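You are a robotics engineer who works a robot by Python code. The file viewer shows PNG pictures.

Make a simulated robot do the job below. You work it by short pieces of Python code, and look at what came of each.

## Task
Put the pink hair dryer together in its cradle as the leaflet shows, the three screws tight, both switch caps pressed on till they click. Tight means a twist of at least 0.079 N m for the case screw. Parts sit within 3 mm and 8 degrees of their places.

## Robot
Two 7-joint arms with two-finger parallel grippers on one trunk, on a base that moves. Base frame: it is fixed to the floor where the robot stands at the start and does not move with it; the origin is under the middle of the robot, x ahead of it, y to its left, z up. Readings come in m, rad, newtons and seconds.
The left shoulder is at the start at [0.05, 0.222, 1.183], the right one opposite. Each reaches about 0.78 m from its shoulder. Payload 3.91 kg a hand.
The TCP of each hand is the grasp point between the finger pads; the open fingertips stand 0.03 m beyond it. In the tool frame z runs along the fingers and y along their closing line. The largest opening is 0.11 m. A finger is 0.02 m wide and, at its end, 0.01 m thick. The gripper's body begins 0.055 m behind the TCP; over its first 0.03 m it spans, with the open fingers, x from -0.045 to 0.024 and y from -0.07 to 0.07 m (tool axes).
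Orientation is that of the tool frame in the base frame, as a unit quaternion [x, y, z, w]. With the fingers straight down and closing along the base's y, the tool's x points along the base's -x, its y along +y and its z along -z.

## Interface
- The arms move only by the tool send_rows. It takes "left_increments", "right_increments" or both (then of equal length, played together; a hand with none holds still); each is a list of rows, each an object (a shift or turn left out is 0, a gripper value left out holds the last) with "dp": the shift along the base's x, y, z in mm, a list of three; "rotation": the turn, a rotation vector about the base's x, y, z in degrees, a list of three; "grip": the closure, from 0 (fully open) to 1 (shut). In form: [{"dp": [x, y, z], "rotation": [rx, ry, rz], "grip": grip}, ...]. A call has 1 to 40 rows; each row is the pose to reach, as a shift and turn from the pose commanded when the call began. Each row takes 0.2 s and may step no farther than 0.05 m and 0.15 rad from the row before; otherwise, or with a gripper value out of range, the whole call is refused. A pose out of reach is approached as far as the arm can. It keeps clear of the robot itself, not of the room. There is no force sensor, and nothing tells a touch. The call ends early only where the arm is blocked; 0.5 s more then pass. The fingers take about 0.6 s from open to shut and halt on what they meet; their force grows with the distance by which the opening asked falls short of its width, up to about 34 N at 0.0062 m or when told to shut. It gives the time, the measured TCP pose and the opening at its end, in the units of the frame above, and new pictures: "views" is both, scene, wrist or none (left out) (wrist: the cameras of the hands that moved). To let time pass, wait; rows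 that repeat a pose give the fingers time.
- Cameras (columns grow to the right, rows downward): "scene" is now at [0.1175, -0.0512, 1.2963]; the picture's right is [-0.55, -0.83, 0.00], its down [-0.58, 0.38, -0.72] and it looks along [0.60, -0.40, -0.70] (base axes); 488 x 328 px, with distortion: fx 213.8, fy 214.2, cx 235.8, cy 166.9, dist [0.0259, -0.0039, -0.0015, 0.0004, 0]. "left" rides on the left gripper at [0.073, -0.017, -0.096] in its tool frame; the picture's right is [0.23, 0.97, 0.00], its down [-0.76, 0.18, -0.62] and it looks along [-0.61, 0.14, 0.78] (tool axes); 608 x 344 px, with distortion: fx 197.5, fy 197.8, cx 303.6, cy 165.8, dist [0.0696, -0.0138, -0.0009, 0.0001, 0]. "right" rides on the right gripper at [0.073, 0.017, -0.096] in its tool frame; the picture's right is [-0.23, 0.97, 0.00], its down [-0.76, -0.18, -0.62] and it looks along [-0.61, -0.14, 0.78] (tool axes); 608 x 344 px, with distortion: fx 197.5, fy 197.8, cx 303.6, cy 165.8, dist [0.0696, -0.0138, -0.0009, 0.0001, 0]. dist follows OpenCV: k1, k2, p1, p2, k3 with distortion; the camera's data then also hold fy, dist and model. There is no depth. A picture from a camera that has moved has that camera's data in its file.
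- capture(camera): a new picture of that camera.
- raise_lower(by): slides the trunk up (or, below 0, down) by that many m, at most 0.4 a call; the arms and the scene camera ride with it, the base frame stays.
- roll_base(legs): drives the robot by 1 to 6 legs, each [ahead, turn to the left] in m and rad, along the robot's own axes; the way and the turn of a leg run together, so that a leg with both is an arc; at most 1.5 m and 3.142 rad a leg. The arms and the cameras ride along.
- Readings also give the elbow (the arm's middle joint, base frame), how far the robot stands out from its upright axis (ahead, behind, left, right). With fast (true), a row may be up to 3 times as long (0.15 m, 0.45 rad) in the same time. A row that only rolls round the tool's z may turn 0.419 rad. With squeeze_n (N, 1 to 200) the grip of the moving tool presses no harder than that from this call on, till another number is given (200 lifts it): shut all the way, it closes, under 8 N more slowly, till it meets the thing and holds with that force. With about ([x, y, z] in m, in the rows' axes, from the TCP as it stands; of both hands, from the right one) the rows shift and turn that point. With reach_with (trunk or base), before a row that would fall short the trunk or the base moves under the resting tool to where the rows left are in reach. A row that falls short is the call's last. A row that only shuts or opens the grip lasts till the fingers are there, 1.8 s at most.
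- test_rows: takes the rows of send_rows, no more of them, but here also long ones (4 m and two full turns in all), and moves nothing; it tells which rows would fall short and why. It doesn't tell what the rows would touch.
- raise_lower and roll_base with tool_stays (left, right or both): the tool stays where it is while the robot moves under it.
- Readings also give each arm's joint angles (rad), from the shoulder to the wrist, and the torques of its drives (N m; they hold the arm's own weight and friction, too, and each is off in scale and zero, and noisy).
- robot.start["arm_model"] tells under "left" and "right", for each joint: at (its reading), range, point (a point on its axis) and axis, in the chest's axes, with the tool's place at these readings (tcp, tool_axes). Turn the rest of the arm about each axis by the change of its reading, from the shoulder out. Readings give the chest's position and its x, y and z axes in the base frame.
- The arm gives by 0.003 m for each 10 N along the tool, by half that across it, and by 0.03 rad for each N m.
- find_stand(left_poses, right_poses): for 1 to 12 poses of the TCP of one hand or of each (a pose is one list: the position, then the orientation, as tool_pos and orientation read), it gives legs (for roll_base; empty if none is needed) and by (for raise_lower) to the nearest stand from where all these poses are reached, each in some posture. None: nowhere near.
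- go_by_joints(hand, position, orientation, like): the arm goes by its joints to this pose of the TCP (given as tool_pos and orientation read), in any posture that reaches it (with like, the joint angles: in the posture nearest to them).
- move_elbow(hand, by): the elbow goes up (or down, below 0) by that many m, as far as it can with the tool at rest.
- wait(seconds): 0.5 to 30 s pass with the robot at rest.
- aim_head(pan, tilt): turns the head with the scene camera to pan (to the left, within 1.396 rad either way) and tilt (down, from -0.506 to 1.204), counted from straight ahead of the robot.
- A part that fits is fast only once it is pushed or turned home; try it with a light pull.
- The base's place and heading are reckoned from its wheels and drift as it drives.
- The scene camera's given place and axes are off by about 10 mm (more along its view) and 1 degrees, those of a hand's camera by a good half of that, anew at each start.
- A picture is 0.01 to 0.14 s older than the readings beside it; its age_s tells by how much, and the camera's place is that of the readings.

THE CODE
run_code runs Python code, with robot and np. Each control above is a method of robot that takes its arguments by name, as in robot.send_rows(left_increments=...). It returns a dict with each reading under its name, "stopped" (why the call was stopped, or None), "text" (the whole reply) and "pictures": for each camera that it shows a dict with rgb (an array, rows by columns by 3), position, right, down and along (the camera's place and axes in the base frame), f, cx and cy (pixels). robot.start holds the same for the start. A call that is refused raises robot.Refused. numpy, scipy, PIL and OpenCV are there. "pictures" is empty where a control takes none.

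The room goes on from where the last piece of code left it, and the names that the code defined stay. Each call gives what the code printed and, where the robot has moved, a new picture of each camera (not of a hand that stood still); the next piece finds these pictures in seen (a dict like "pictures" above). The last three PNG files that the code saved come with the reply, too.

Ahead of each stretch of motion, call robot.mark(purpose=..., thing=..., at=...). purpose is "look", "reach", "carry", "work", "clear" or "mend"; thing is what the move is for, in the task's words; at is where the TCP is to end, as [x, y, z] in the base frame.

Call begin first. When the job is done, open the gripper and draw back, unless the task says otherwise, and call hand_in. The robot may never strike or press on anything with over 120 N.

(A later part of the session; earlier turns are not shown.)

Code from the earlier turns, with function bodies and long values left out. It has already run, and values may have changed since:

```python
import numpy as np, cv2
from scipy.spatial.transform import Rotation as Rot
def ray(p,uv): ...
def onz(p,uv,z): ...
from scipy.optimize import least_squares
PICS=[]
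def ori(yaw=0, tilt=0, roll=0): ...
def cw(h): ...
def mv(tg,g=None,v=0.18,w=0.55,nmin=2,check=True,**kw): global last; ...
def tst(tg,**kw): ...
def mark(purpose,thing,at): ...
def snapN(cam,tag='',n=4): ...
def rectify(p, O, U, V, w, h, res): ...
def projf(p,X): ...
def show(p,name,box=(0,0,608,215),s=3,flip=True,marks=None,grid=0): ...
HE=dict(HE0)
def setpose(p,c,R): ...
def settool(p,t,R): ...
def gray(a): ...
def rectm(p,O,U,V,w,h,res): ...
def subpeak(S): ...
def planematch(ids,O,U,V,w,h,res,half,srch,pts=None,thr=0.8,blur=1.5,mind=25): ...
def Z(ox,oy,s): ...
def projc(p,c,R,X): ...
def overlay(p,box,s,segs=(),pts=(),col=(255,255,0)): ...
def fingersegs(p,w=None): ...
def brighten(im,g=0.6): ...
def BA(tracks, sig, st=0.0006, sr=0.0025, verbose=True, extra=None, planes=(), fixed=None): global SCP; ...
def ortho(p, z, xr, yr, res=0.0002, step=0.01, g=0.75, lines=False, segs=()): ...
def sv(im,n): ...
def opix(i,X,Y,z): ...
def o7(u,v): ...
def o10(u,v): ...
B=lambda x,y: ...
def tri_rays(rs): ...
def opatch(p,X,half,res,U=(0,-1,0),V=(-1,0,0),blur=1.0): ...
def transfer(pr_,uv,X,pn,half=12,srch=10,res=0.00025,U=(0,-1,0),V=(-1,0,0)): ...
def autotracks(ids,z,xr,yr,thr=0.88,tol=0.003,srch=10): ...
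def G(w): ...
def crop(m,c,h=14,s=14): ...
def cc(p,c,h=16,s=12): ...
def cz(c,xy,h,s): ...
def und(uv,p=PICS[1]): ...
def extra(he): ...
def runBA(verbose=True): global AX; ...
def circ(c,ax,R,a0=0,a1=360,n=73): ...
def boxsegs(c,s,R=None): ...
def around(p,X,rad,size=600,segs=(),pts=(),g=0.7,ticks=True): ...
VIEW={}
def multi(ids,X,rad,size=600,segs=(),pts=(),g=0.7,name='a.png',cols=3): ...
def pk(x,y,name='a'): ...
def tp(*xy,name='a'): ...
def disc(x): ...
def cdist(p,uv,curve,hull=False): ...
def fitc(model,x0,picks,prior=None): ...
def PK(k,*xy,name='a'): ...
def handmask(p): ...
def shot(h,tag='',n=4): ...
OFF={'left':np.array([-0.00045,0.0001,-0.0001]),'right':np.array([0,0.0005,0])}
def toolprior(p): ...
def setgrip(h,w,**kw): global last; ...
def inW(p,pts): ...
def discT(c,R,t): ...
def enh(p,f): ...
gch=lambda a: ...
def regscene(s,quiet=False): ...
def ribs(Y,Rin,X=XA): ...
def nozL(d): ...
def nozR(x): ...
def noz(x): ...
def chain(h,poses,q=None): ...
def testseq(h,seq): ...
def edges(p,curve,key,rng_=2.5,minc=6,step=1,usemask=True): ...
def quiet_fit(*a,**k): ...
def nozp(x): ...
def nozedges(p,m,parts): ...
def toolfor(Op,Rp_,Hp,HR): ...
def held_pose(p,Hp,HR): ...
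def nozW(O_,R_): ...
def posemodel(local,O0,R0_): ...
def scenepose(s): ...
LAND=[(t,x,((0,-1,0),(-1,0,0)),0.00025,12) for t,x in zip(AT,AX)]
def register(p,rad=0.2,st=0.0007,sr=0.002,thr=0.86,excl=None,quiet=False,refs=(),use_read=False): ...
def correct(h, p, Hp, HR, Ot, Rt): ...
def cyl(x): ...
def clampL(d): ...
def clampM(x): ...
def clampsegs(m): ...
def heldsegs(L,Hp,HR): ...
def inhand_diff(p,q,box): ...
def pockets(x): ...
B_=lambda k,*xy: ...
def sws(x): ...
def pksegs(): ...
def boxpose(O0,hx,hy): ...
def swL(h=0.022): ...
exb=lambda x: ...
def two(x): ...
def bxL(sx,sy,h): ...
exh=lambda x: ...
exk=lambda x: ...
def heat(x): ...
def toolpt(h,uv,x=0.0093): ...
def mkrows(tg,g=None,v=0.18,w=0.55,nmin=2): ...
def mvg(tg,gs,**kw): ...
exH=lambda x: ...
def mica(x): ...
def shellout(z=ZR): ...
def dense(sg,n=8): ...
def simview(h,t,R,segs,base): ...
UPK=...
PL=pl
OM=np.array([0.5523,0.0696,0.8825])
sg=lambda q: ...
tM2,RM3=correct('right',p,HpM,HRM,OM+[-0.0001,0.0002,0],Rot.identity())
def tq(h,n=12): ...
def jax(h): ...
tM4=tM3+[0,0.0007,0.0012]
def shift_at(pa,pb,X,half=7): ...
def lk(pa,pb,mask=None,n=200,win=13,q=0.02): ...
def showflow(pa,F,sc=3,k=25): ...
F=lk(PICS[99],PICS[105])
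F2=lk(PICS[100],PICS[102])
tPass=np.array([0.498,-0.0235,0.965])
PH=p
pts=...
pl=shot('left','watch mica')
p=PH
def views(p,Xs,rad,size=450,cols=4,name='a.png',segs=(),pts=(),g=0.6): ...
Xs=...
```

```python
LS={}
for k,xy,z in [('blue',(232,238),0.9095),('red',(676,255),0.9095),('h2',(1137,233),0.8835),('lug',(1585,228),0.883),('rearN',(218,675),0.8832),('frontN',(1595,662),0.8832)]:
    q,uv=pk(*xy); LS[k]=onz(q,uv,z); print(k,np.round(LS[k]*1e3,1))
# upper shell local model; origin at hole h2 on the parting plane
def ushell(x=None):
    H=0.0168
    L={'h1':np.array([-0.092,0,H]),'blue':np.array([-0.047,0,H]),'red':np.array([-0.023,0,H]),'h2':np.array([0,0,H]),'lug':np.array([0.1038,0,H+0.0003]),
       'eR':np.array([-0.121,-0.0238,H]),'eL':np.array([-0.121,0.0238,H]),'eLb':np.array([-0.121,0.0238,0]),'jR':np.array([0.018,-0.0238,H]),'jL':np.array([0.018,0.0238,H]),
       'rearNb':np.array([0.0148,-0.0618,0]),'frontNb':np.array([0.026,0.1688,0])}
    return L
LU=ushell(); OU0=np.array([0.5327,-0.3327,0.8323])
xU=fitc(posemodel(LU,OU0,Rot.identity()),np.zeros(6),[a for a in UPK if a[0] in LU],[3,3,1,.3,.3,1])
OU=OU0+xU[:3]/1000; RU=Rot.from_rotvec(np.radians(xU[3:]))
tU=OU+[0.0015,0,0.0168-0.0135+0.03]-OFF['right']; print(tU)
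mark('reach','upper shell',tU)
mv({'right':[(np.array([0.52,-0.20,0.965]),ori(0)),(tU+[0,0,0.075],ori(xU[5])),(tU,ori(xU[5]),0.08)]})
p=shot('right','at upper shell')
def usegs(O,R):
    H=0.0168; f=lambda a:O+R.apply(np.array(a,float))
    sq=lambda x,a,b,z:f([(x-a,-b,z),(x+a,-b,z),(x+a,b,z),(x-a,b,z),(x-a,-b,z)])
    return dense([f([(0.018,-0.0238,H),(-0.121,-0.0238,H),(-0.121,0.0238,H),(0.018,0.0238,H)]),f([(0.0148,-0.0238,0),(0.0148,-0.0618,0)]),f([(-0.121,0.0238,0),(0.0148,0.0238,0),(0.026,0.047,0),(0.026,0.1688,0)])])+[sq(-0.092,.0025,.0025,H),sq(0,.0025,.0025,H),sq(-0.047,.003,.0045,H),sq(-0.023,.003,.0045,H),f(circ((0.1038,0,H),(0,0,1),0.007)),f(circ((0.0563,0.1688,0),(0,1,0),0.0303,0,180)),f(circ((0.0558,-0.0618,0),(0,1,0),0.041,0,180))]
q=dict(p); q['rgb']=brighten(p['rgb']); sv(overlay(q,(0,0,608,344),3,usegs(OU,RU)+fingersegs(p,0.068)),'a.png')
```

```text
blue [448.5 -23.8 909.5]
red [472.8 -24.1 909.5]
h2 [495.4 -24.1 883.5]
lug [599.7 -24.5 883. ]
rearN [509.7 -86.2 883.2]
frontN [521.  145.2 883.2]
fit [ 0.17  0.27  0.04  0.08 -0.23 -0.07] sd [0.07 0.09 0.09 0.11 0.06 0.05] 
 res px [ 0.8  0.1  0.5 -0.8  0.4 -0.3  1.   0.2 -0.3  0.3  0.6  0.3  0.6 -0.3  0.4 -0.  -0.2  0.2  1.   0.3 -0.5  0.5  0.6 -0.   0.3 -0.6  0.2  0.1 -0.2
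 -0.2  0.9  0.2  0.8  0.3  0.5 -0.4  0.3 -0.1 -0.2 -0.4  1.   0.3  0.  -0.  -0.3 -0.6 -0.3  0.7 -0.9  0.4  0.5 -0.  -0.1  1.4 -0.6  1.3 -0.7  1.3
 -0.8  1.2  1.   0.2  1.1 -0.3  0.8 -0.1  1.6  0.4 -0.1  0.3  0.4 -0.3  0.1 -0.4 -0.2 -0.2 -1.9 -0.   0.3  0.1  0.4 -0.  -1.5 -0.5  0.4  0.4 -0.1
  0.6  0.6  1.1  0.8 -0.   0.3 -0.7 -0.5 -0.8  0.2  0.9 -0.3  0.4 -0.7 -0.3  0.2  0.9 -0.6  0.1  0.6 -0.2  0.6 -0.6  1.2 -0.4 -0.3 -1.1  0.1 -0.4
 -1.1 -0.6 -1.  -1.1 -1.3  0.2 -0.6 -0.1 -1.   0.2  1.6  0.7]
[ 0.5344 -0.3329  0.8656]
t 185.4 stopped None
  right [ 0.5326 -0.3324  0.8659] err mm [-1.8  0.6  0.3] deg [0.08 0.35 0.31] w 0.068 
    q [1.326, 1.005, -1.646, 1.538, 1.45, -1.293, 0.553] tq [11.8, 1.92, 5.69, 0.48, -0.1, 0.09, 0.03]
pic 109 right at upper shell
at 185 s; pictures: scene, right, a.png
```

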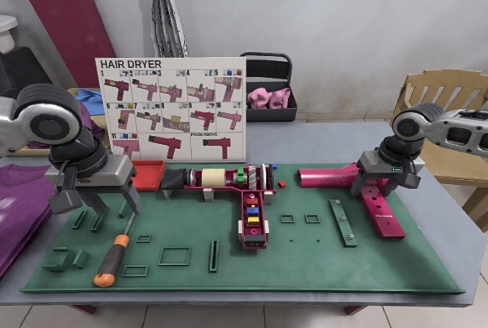

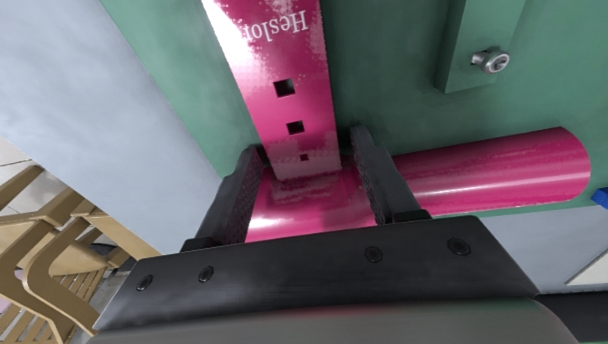

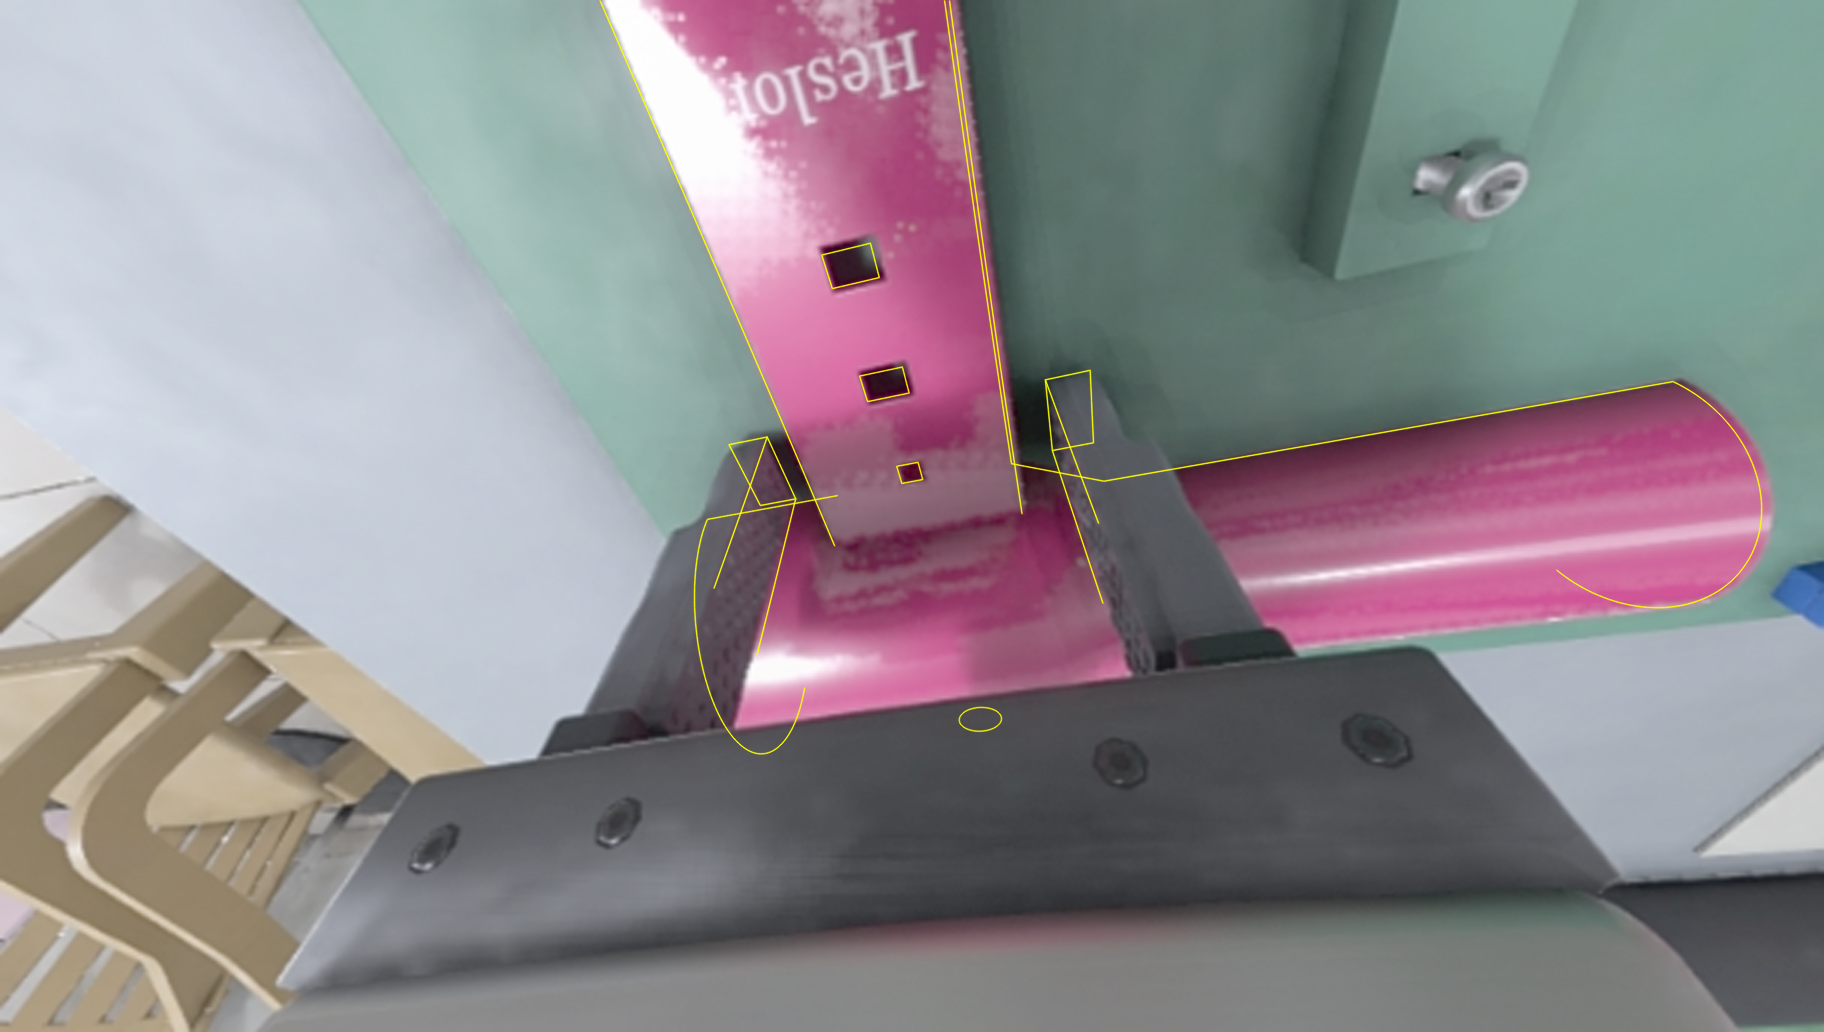

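```python
setgrip('right',None,squeeze_n=200)
pg=shot('right','upper shell gripped'); PUG=pg
t0,R0=pg['T']; HpU=R0.inv().apply(OU-t0); HpU[1]=0; HRU=ori(0).inv(); print(HpU)
OT=np.array([0.4955,-0.0241,0.8835]); tU1,RU1=toolfor(OT,Rot.identity(),HpU,HRU); print(tU1)
tc,Rc=cw('right')
mark('carry','upper shell',tU1)
mv({'right':[(tc+[0,0,0.04],Rc,0.07),(np.array([0.528,-0.30,0.965]),ori(0),0.12),(np.array([0.505,-0.10,0.972]),ori(0),0.15),(tU1+[0,0,0.052],ori(0),0.12),(tU1+[0,0,0.042],ori(0),0.05)]})
p=shot('right','upper shell hover')
pl=shot('left','watch shell'); settool(pl,*PL['T'])
for box in [(270,75,302,102),(282,117,308,138),(295,150,314,165),(255,8,310,42)]: print(inhand_diff(p,pg,box))
q=dict(p); q['rgb']=brighten(p['rgb']); sv(overlay(q,(0,0,608,344),3,usegs(*held_pose(p,HpU,HRU))),'a.png')
q=dict(pl); q['rgb']=brighten(pl['rgb']); sv(overlay(q,(0,40,300,300),4,usegs(*held_pose(p,HpU,HRU))),'b.png')
```

```text
t 186.3 stopped None
  right [ 0.5325 -0.3325  0.8658] err mm [-1.9  0.4  0.2] deg [0.08 0.35 0.31] w 0.0476 
    q [1.326, 1.005, -1.644, 1.538, 1.45, -1.292, 0.553] tq [12.21, 1.8, 5.89, 0.56, -0.1, 0.12, 0.06]
pic 110 right upper shell gripped
[0.0008 0.     0.0334]
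[ 0.4963 -0.0241  0.9169]
t 190.4 stopped None
  right [ 0.4954 -0.0225  0.9571] err mm [-0.9  1.6 -1.8] deg [-0.03  0.34  0.13] w 0.0476 
    q [1.501, 0.323, -1.585, 1.642, 1.508, -1.543, 1.323] tq [14.52, -0.5, 6.56, 0.27, -0.07, 0.13, 0.05]
pic 111 right upper shell hover
pic 112 left watch shell
(array([0.01, 0.18], dtype=float32), 0.8)
(array([-0.73,  0.3 ], dtype=float32), 0.88)
(array([-0.03,  0.09], dtype=float32), 0.98)
(array([-0.01,  0.04], dtype=float32), 0.85)
at 190 s; pictures: scene, right, a.png, b.png
```

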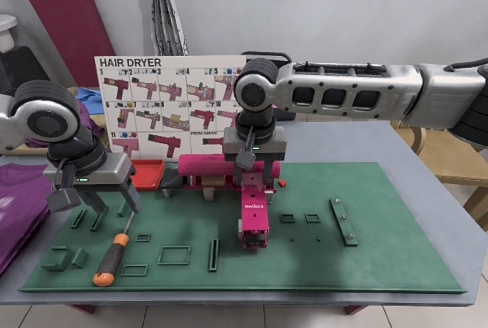

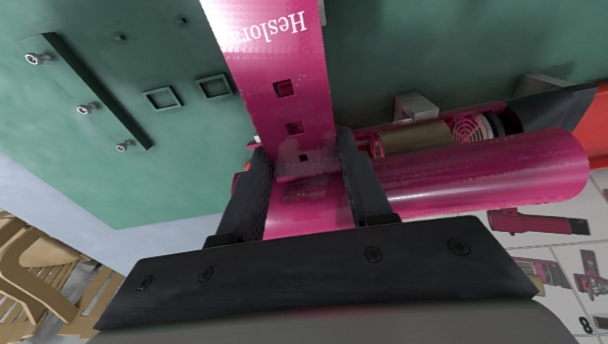

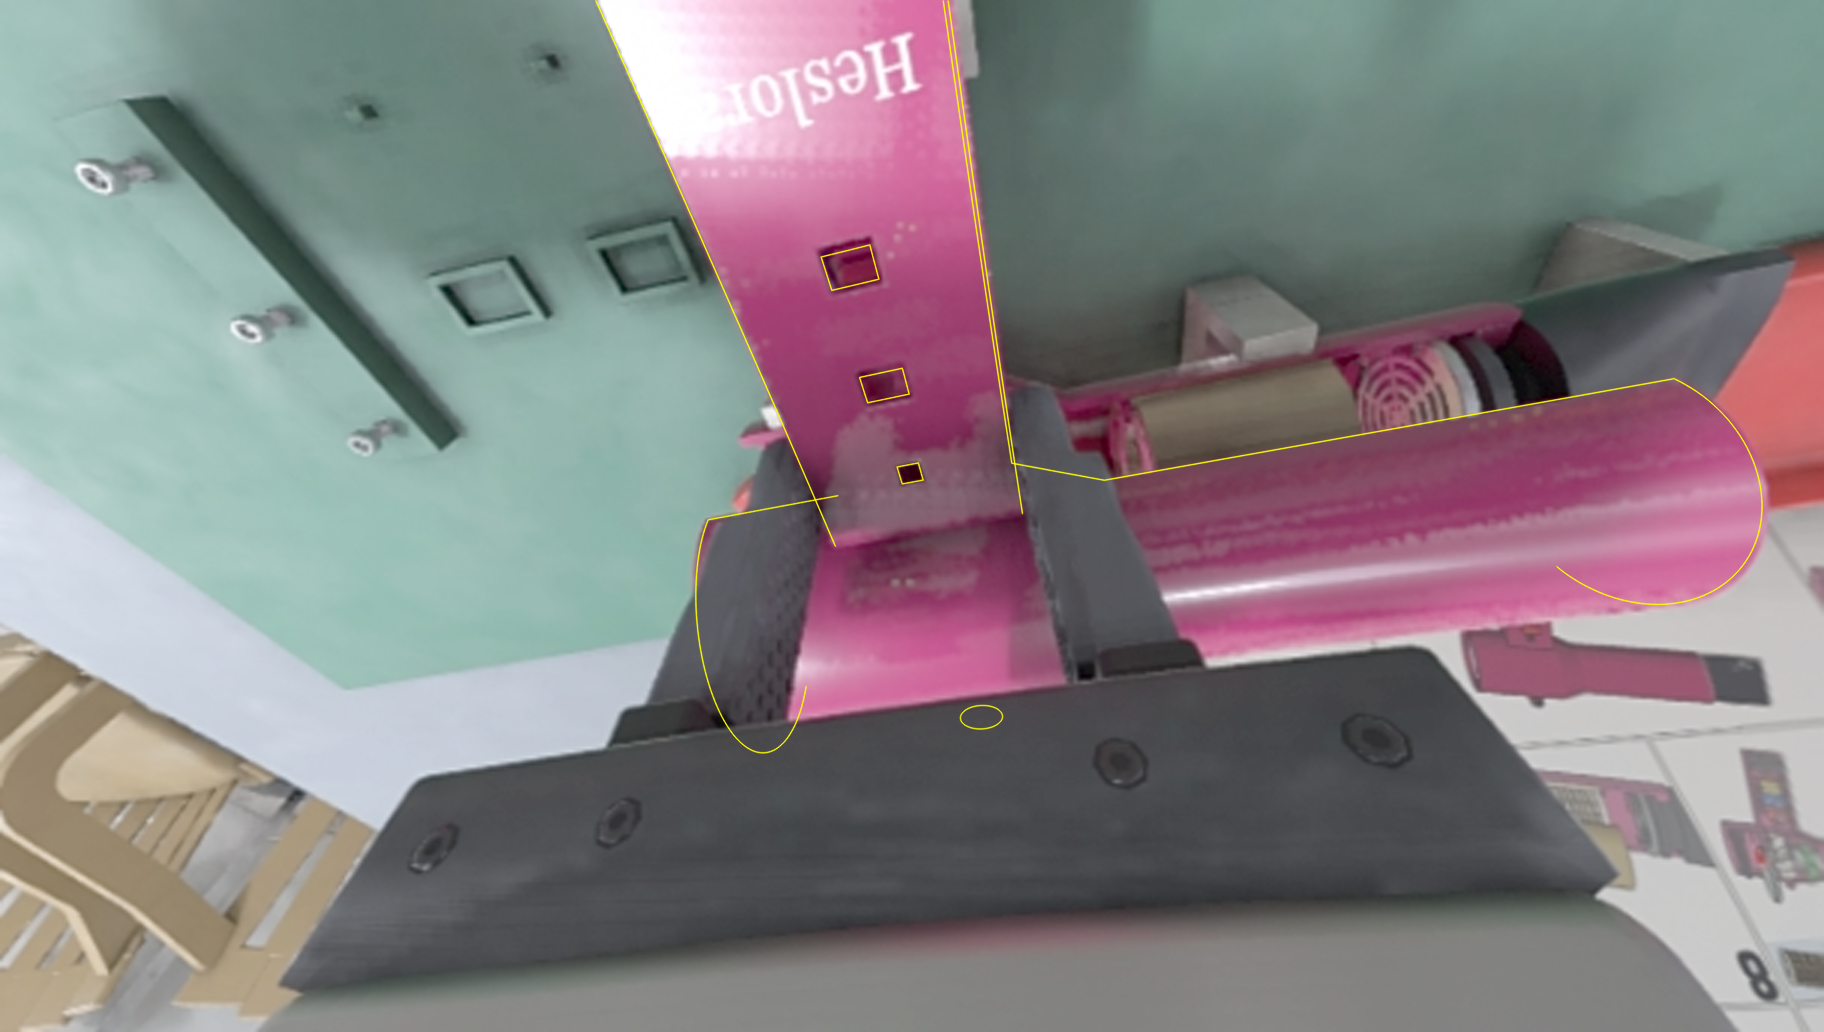

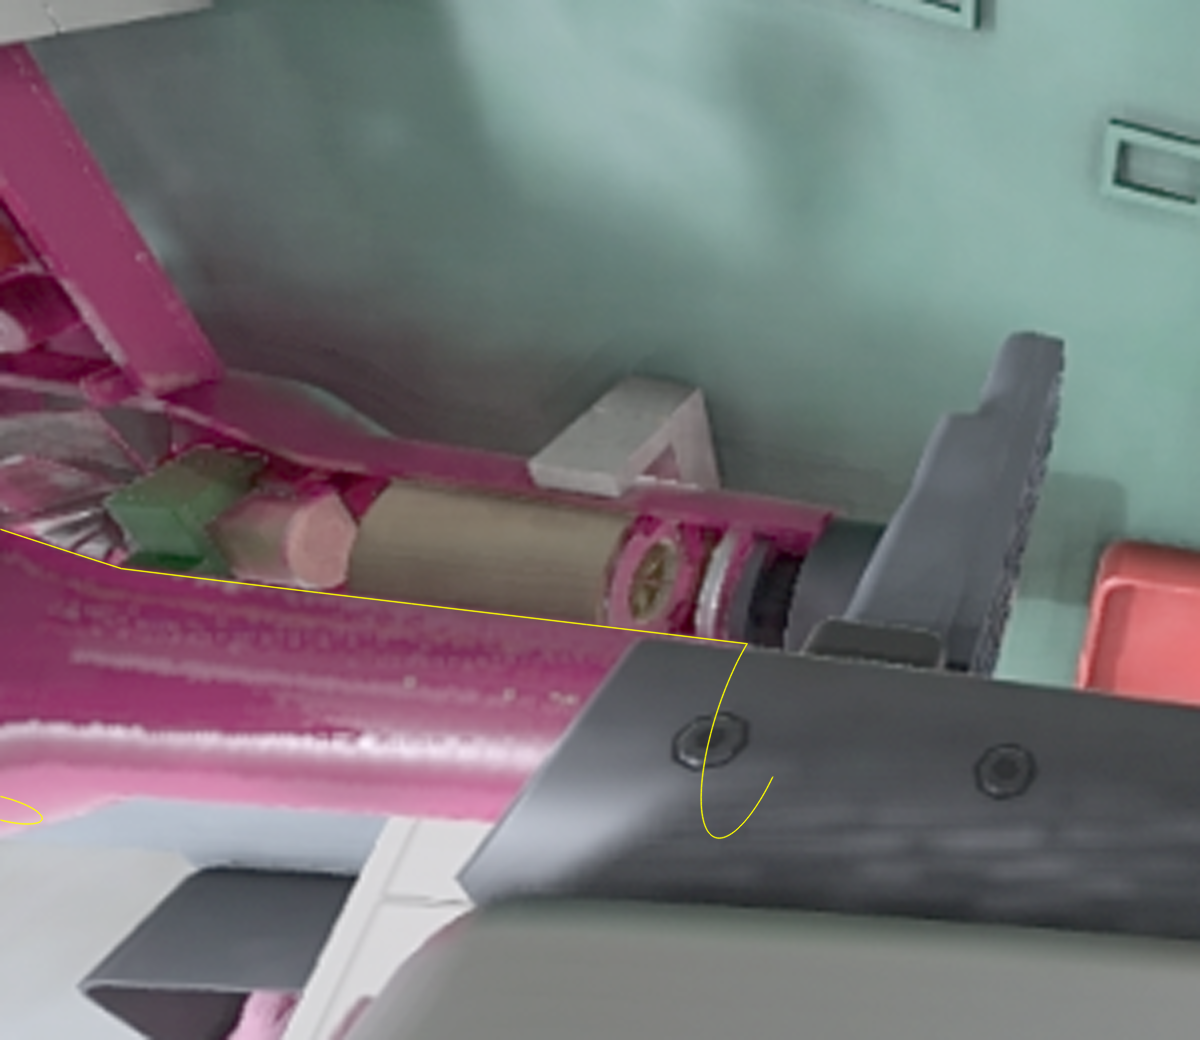

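```python
print(len(LAND))
register(p,refs=[PH],excl=lambda x:(x[1]>-0.09 and x[1]<0.012) or x[0]>0.525)
q=dict(p); q['rgb']=brighten(p['rgb']); sv(overlay(q,(0,0,608,344),3,[],[o[0] for o in p['obs']]),'a.png')
print([np.round(l[1]*1e3).astype(int).tolist() for l in LAND if l[3]<=0.0003])
```

```text
309
reg 111 n 6 6 med 0.46 0.35 T-cmd mm [ 0.45  1.02 -0.56] deg [-0.15  0.3   0.02]
[[515, -59, 883], [515, -50, 883], [521, 73, 881], [515, -54, 882], [521, 95, 882], [600, -24, 883], [515, 76, 881], [527, 100, 883], [601, -57, 880], [567, 17, 883], [515, 94, 881], [589, -71, 882], [601, -75, 880], [589, -78, 882], [534, 17, 883], [589, -59, 882], [590, 93, 881], [509, -4, 883], [589, -50, 882], [590, 75, 881], [575, 97, 883], [578, 130, 883], [578, 126, 883], [589, -63, 882], [589, -54, 882], [578, 133, 883], [595, -54, 881], [578, 119, 882], [527, 134, 883], [575, 127, 882], [575, 121, 883], [584, 93, 881], [578, 97, 883], [568, -12, 882], [584, 75, 881], [574, 136, 883], [527, 123, 883], [521, 23, 882], [602, -61, 881], [592, -87, 881], [515, 72, 881], [601, -69, 882], [527, 119, 882], [531, 136, 883], [589, 81, 883], [503, -56, 881], [403, 7, 880], [431, 7, 880], [509, -54, 882], [403, -24, 883], [401, 2, 880], [403, -50, 881], [443, -13, 879], [586, -80, 882], [394, -4, 882], [432, -37, 879], [431, -49, 880], [422, -34, 879], [403, -55, 880], [467, -13, 879], [457, -11, 879], [433, 3, 881], [585, -61, 881], [589, -75, 882], [430, -14, 879], [440, -38, 879], [585, -51, 881], [427, -35, 882], [458, -38, 879], [585, -73, 882], [515, -63, 882], [547, -40, 884], [589, -82, 882], [464, -38, 879], [515, -82, 883], [502, -73, 881], [519, -60, 881], [546, 18, 880], [595, -75, 881], [535, -11, 883], [509, -49, 883], [558, -40, 884], [520, 93, 881], [390, -4, 882], [455, -13,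 879], [479, -35, 879], [575, 44, 883], [515, -75, 882], [585, 96, 882], [509, 2, 885], [501, -60, 880], [527, 130, 883], [578, 123, 883], [530, 128, 882], [530, 121, 882], [579, 43, 883], [526, 41, 883], [393, -44, 883], [377, -44, 882], [406, -30, 883], [409, -29, 883], [464, -11, 879], [529, 97, 884], [389, -44, 883], [434, -51, 880], [600, -56, 881], [533, 86, 881], [512, 89, 883], [515, -71, 883], [530, 89, 885], [558, -44, 883], [397, -25, 884], [511, -47, 883], [580, 104, 884], [440, -11, 879], [455, -13, 879], [534, 42, 880], [431, -3, 882], [479, -35, 879], [511, -76, 880], [539, 4, 882], [509, -45, 883], [591, 90, 881], [579, 23, 883], [421, -45, 884], [528, 44, 884], [513, 93, 881], [578, 101, 884], [573, 100, 883], [571, 2, 883], [582, 73, 881]]
at 190 s; pictures: a.png
```

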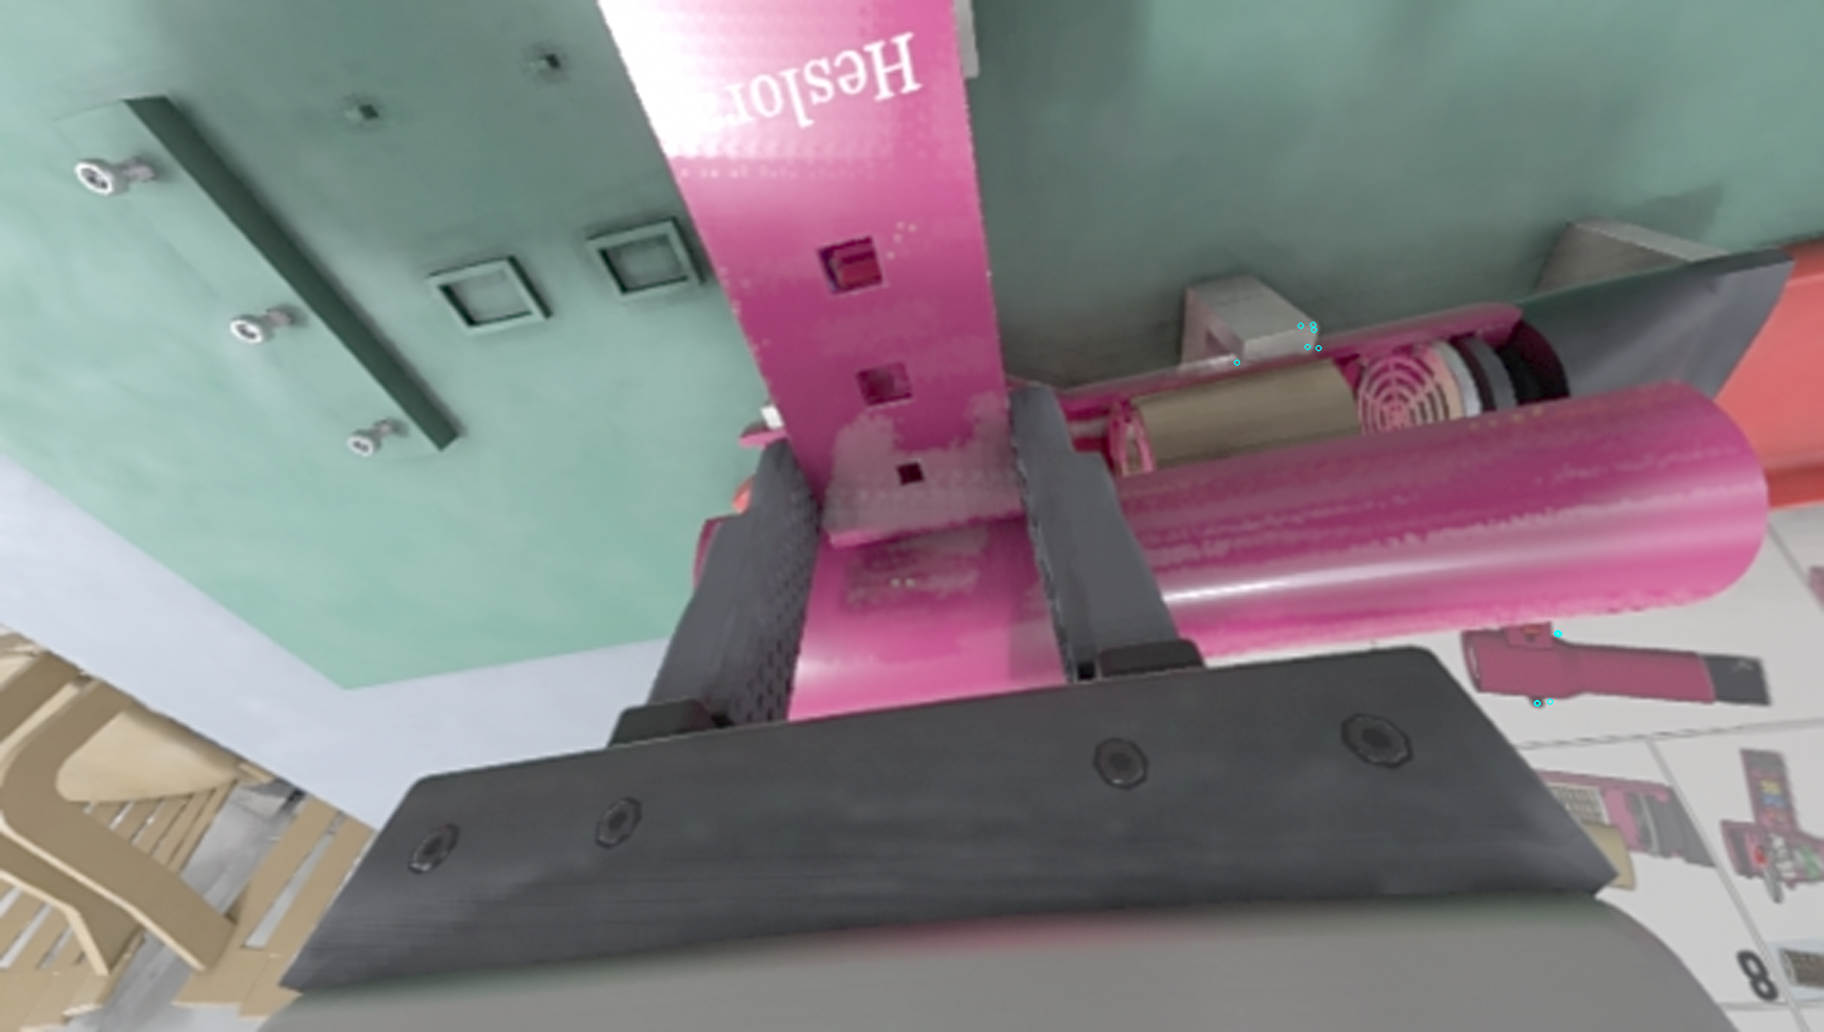

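```python
def relreg(p,ref,pts,st=0.001,sr=0.003,thr=0.8,leaf=True,half=14,show=None,use_read=False):
    t,R=p['tool'] if use_read else toolprior(p); settool(p,t,R); he=HE[p['cam']]
    for it in range(2):
        obs=[]
        for x in pts:
            rf=ref
            if isinstance(x,tuple) and isinstance(x[0],dict): rf,x=x
            uv,mx=transfer(rf,projf(rf,x)[0],np.array(x),p,half=half,srch=12 if it==0 else 6,res=0.0003)
            if mx>thr: obs.append((np.array(x),uv,0.3))
        if leaf:
            lo=[]
            for tr,x,(U_,V_),res,hf in LAND:
                if res>0.0003 and np.linalg.norm(x[:2]-t[:2])<0.36:
                    uv,mx=transfer(ref,projf(ref,x)[0],x,p,half=hf,srch=10,res=res,U=U_,V=V_)
                    if mx>0.88: lo.append((x,uv))
            obs+=[(x,uv,0.3*max(1,np.sqrt(len(lo)/5))) for x,uv in lo]
        Xs=np.array([o[0] for o in obs]); uv=np.array([o[1] for o in obs]); sg=np.array([o[2] for o in obs])[:,None]
        def f(x):
            tt=t+x[:3]*1e-3; RR=Rot.from_rotvec(x[3:]*1e-2)*R
            return np.concatenate([((projc(p,tt+RR.apply(he[0]),(RR*he[1]).as_matrix(),Xs)-uv)/sg).ravel(),x/np.array([st*1e3]*3+[sr*100]*3)])
        s=least_squares(f,np.zeros(6),loss='soft_l1',f_scale=1.5); s=least_squares(f,s.x,loss='cauchy',f_scale=1.5); x=s.x; settool(p,t+x[:3]*1e-3,Rot.from_rotvec(x[3:]*1e-2)*R)
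    e=np.linalg.norm(projf(p,Xs)-uv,axis=1); p['obs']=obs
    print('relreg',p['id'],'n',len(obs),'med %.2f'%np.median(e),'T-cmd mm',np.round((p['T'][0]-p['cmd'][0])*1e3,2),'deg',np.round(np.degrees((p['T'][1]*p['cmd'][1].inv()).as_rotvec()),2),'sd',np.round(np.sqrt(np.diag(np.linalg.inv(s.jac.T@s.jac)))[:3],2))
    if show:
        q=dict(p); q['rgb']=brighten(p['rgb']); sv(overlay(q,(0,0,608,344),3,[],Xs),show)
f3=lambda x,y,z:onz(PH,((x+.5)/3-.5,(y+.5)/3-.5),z)
STAT=[f3(113,166,.857),f3(262,318,.857),f3(372,432,.857),f3(375,103,.836),f3(553,55,.836),f3(440,265,.837),f3(520,246,.837),f3(555,303,.837),f3(478,321,.837),f3(595,232,.837),f3(680,210,.837),f3(706,268,.837),f3(628,287,.837),f3(148,92,.842),f3(447,438,.842),f3(1235,328,.881),f3(1305,308,.881),f3(1305,333,.881),f3(1180,280,.835),f3(1245,265,.835),f3(1575,210,.84),f3(768,398,.881),f3(975,66,.881)]
SHL=[LS['rearN'],LS['frontN'],f3(1130,390,.8835),f3(1320,350,.8835),f3(1385,400,.883),f3(1400,350,.883)]
relreg(p,PH,STAT+SHL,show='a.png')
views([pg]*4+[p]*4,[held_pose(pg,HpU,HRU)[0]+LU[k] for k in('blue','red','h2','frontNb')]+[held_pose(p,HpU,HRU)[0]+LU[k] for k in('blue','red','h2','frontNb')],0.009,name='b.png')
```

```text
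relreg 111 n 25 med 0.18 T-cmd mm [ 0.23  0.58 -0.45] deg [-0.03  0.27  0.05] sd [0.16 0.19 0.1 ]
at 190 s; pictures: a.png, b.png
```

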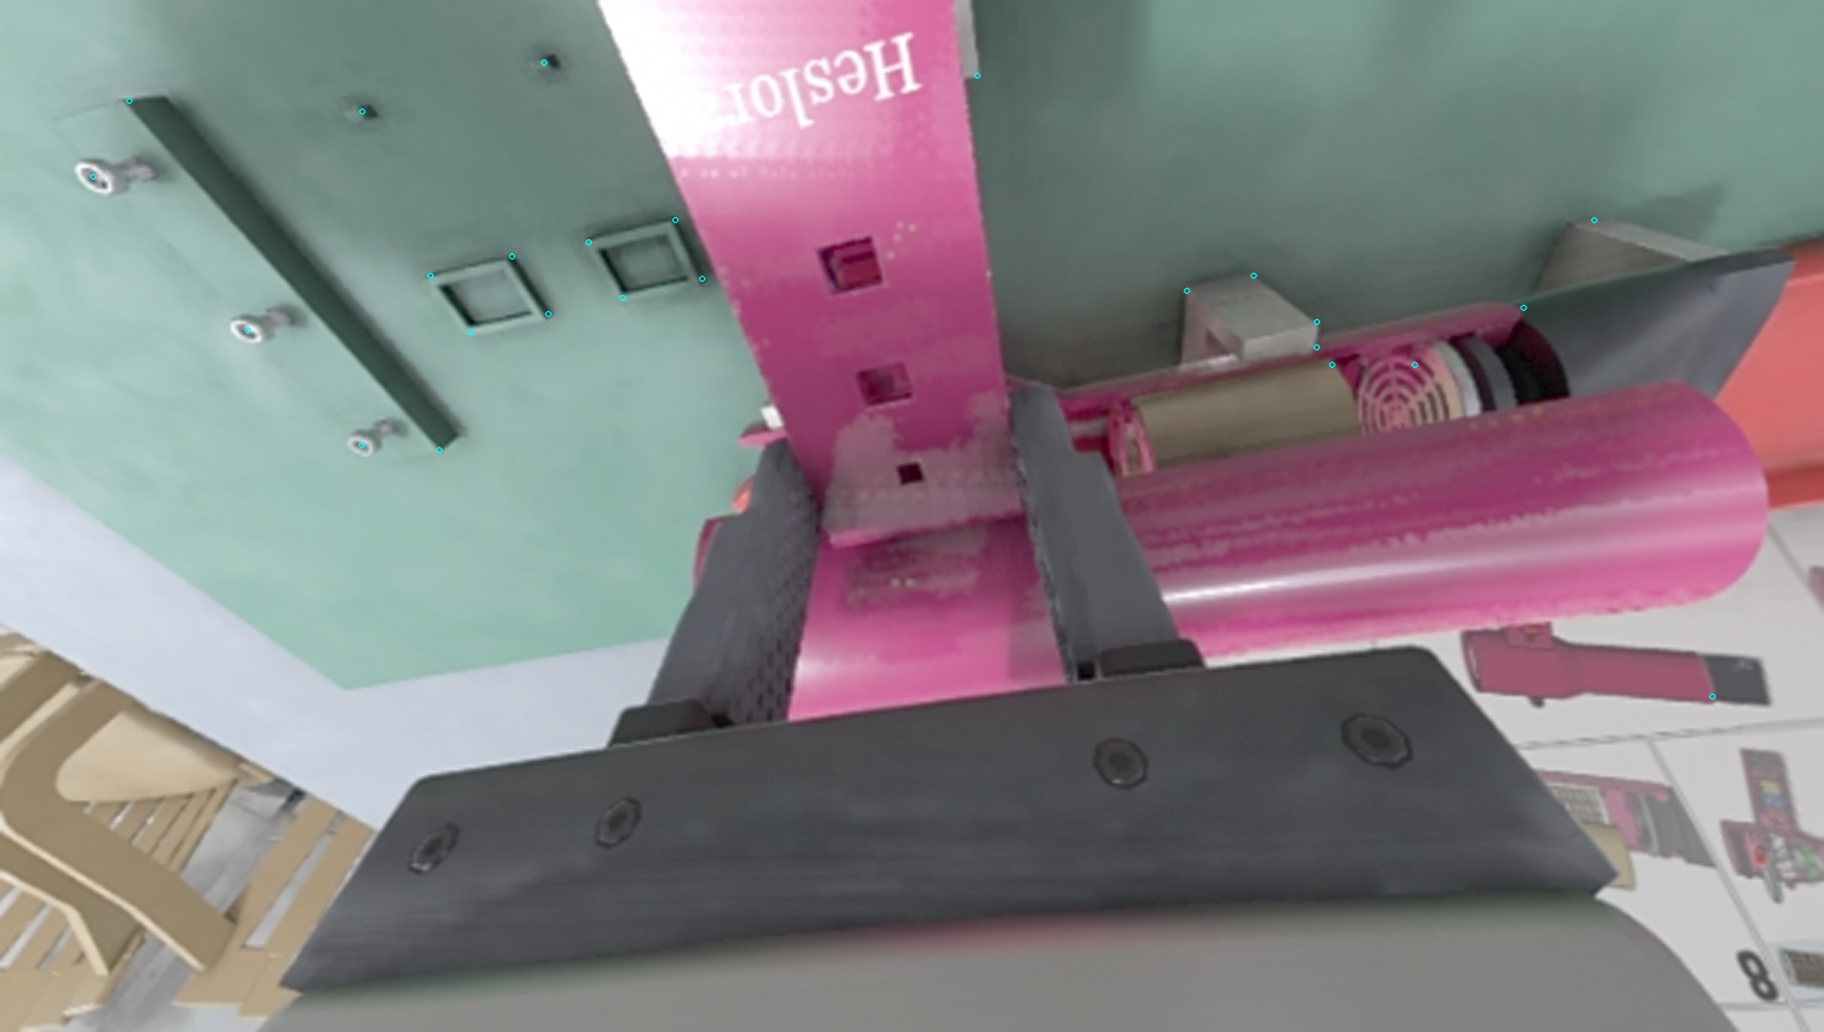

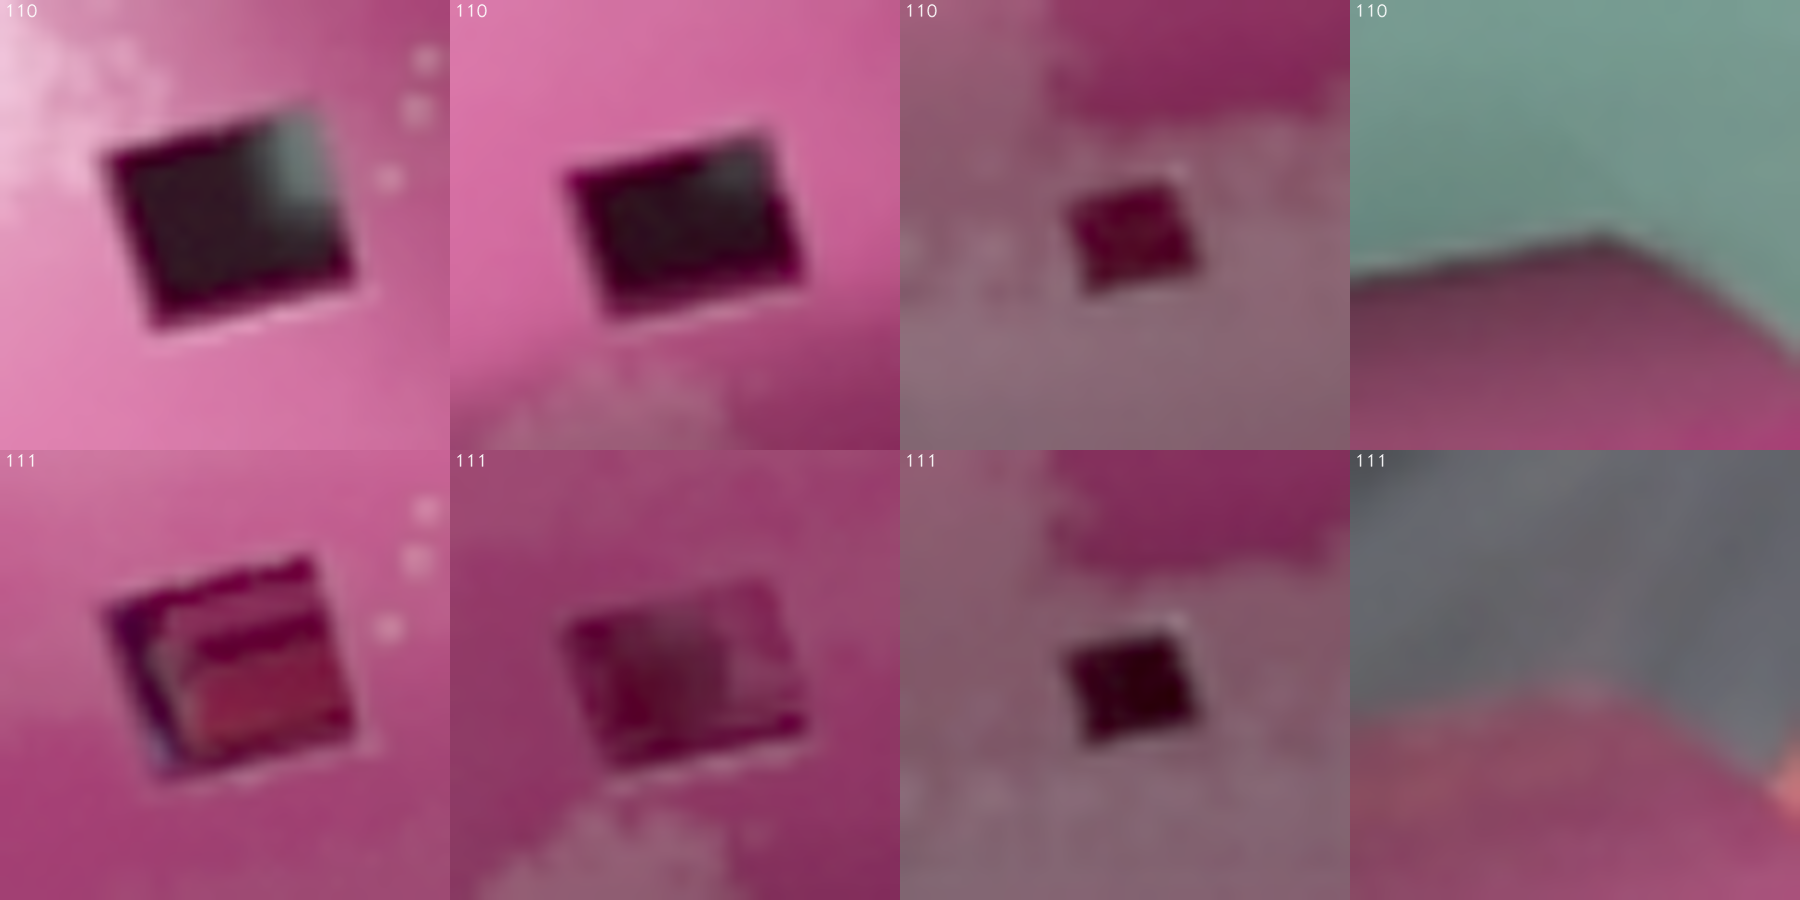

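```python
O_,R_=held_pose(pg,HpU,HRU)
def loc(q,uv,zl,O_,R_):
    o,d=ray(q,uv); ol=R_.inv().apply(o-O_); dl=R_.inv().apply(d); return ol+dl*(zl-ol[2])/dl[2]
for k,xy,zl in [('blue',(230.5,219),.0168),('red',(686,228),.0168),('h2',(1130,238),.0168),('front',(1607,232),0),('b1',(98,155),.0168),('b2',(360,286),.0168),('h2a',(1060,205),.0168),('h2b',(1203,270),.0168)]:
    print(k,np.round(loc(*pk(*xy,name='b'),zl,O_,R_)*1e3,2))
for s in(-1,1):
    E=edges(pg,O_+R_.apply(np.linspace((-0.085,s*0.0238,0.0168),(-0.015,s*0.0238,0.0168),15)),'e',2.5,usemask=False)
    print(s,[np.round(loc(*e[1],0.0168,O_,R_)[:2]*1e3,1).tolist() for e in E])
E=edges(pg,O_+R_.apply(np.linspace((0.026,0.06,0),(0.026,0.165,0),15)),'e',2.5,usemask=False); print([np.round(loc(*e[1],0,O_,R_)[:2]*1e3,1).tolist() for e in E])
for k in LS: print(k,np.round((LS[k]-OT)*1e3,1))
```

```text
blue [-47.43   0.16  16.8 ]
red [-23.24   0.06  16.8 ]
h2 [ 0.03 -0.03 16.8 ]
front [ 26.4  169.59   0.  ]
b1 [-51.37  -4.8   16.8 ]
b2 [-43.24   5.14  16.8 ]
h2a [-2.52 -2.72 16.8 ]
h2b [ 2.59  2.86 16.8 ]
-1 [[-80.0, -23.7], [-75.0, -23.7], [-70.0, -23.6], [-65.0, -23.7], [-60.0, -23.7], [-55.0, -23.7], [-50.0, -23.7], [-45.0, -23.9], [-40.0, -24.0], [-35.0, -24.0], [-29.9, -24.1], [-24.9, -24.1], [-19.9, -24.1]]
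1 [[-74.9, 24.6], [-69.9, 24.5], [-64.9, 24.5], [-59.9, 24.5], [-54.9, 24.5], [-49.9, 24.6], [-44.9, 24.4], [-39.9, 24.4], [-34.9, 24.4], [-30.0, 24.3], [-25.0, 24.3], [-20.0, 24.4]]
[[26.0, 67.5], [26.4, 75.1], [26.1, 82.5], [26.2, 90.1], [26.4, 97.6], [26.4, 105.1], [26.2, 112.6], [26.4, 120.1], [26.3, 127.6], [26.2, 135.1], [26.3, 142.7], [26.6, 150.3], [26.4, 157.7]]
blue [-47.    0.3  26. ]
red [-22.7  -0.   26. ]
h2 [-0.1 -0.   0. ]
lug [104.2  -0.4  -0.5]
rearN [ 14.2 -62.1  -0.3]
frontN [ 25.5 169.3  -0.3]
at 190 s; pictures: none, as the robot has not moved
```

```python
RT=Rot.from_euler('z',0.1,degrees=True)
tU2,RU2=correct('right',p,HpU,HRU,OT+[0.0001,0.0,0],RT); print(tU2)
mv({'right':[(tU2+[0,0,0.022],RU2,0.04),(tU2+[0,0,0.008],RU2,0.018)]})
p=shot('right','upper shell entering'); relreg(p,PH,[(PICS[111],x) for x in STAT]+[(PICS[111],x) for x in SHL[:2]])
pl=shot('left','watch shell'); settool(pl,*PL['T'])
O_,R_=held_pose(p,HpU,HRU); print(O_,np.degrees(R_.as_rotvec()))
for box in [(295,150,314,165),(255,8,310,42)]: print(inhand_diff(p,PICS[111],box))
q=dict(p); q['rgb']=brighten(p['rgb']); sv(overlay(q,(180,0,608,230),4,[]),'a.png')
q=dict(pl); q['rgb']=brighten(pl['rgb']); sv(overlay(q,(0,40,300,300),4,[]),'b.png')
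```

```text
[ 0.4962 -0.0247  0.9173]
t 192.4 stopped None
  right [ 0.4951 -0.024   0.9253] err mm [-1.1  0.7 -0. ] deg [-0.14  0.15  0.19] w 0.0476 
    q [1.457, 0.323, -1.637, 1.637, 1.454, -1.478, 1.323] tq [14.21, -0.11, 6.04, 0.13, -0.09, 0.16, 0.04]
pic 113 right upper shell entering
relreg 113 n 20 med 0.23 T-cmd mm [-0.17 -0.01  0.02] deg [0.01 0.14 0.08] sd [0.2  0.2  0.11]
pic 114 left watch shell
[ 0.4953 -0.0247  0.892 ] [ 0.0468 -0.1276  0.1369]
(array([0.04, 0.07], dtype=float32), 0.99)
(array([-0.11,  0.16], dtype=float32), 0.99)
at 192 s; pictures: scene, right, a.png, b.png
```

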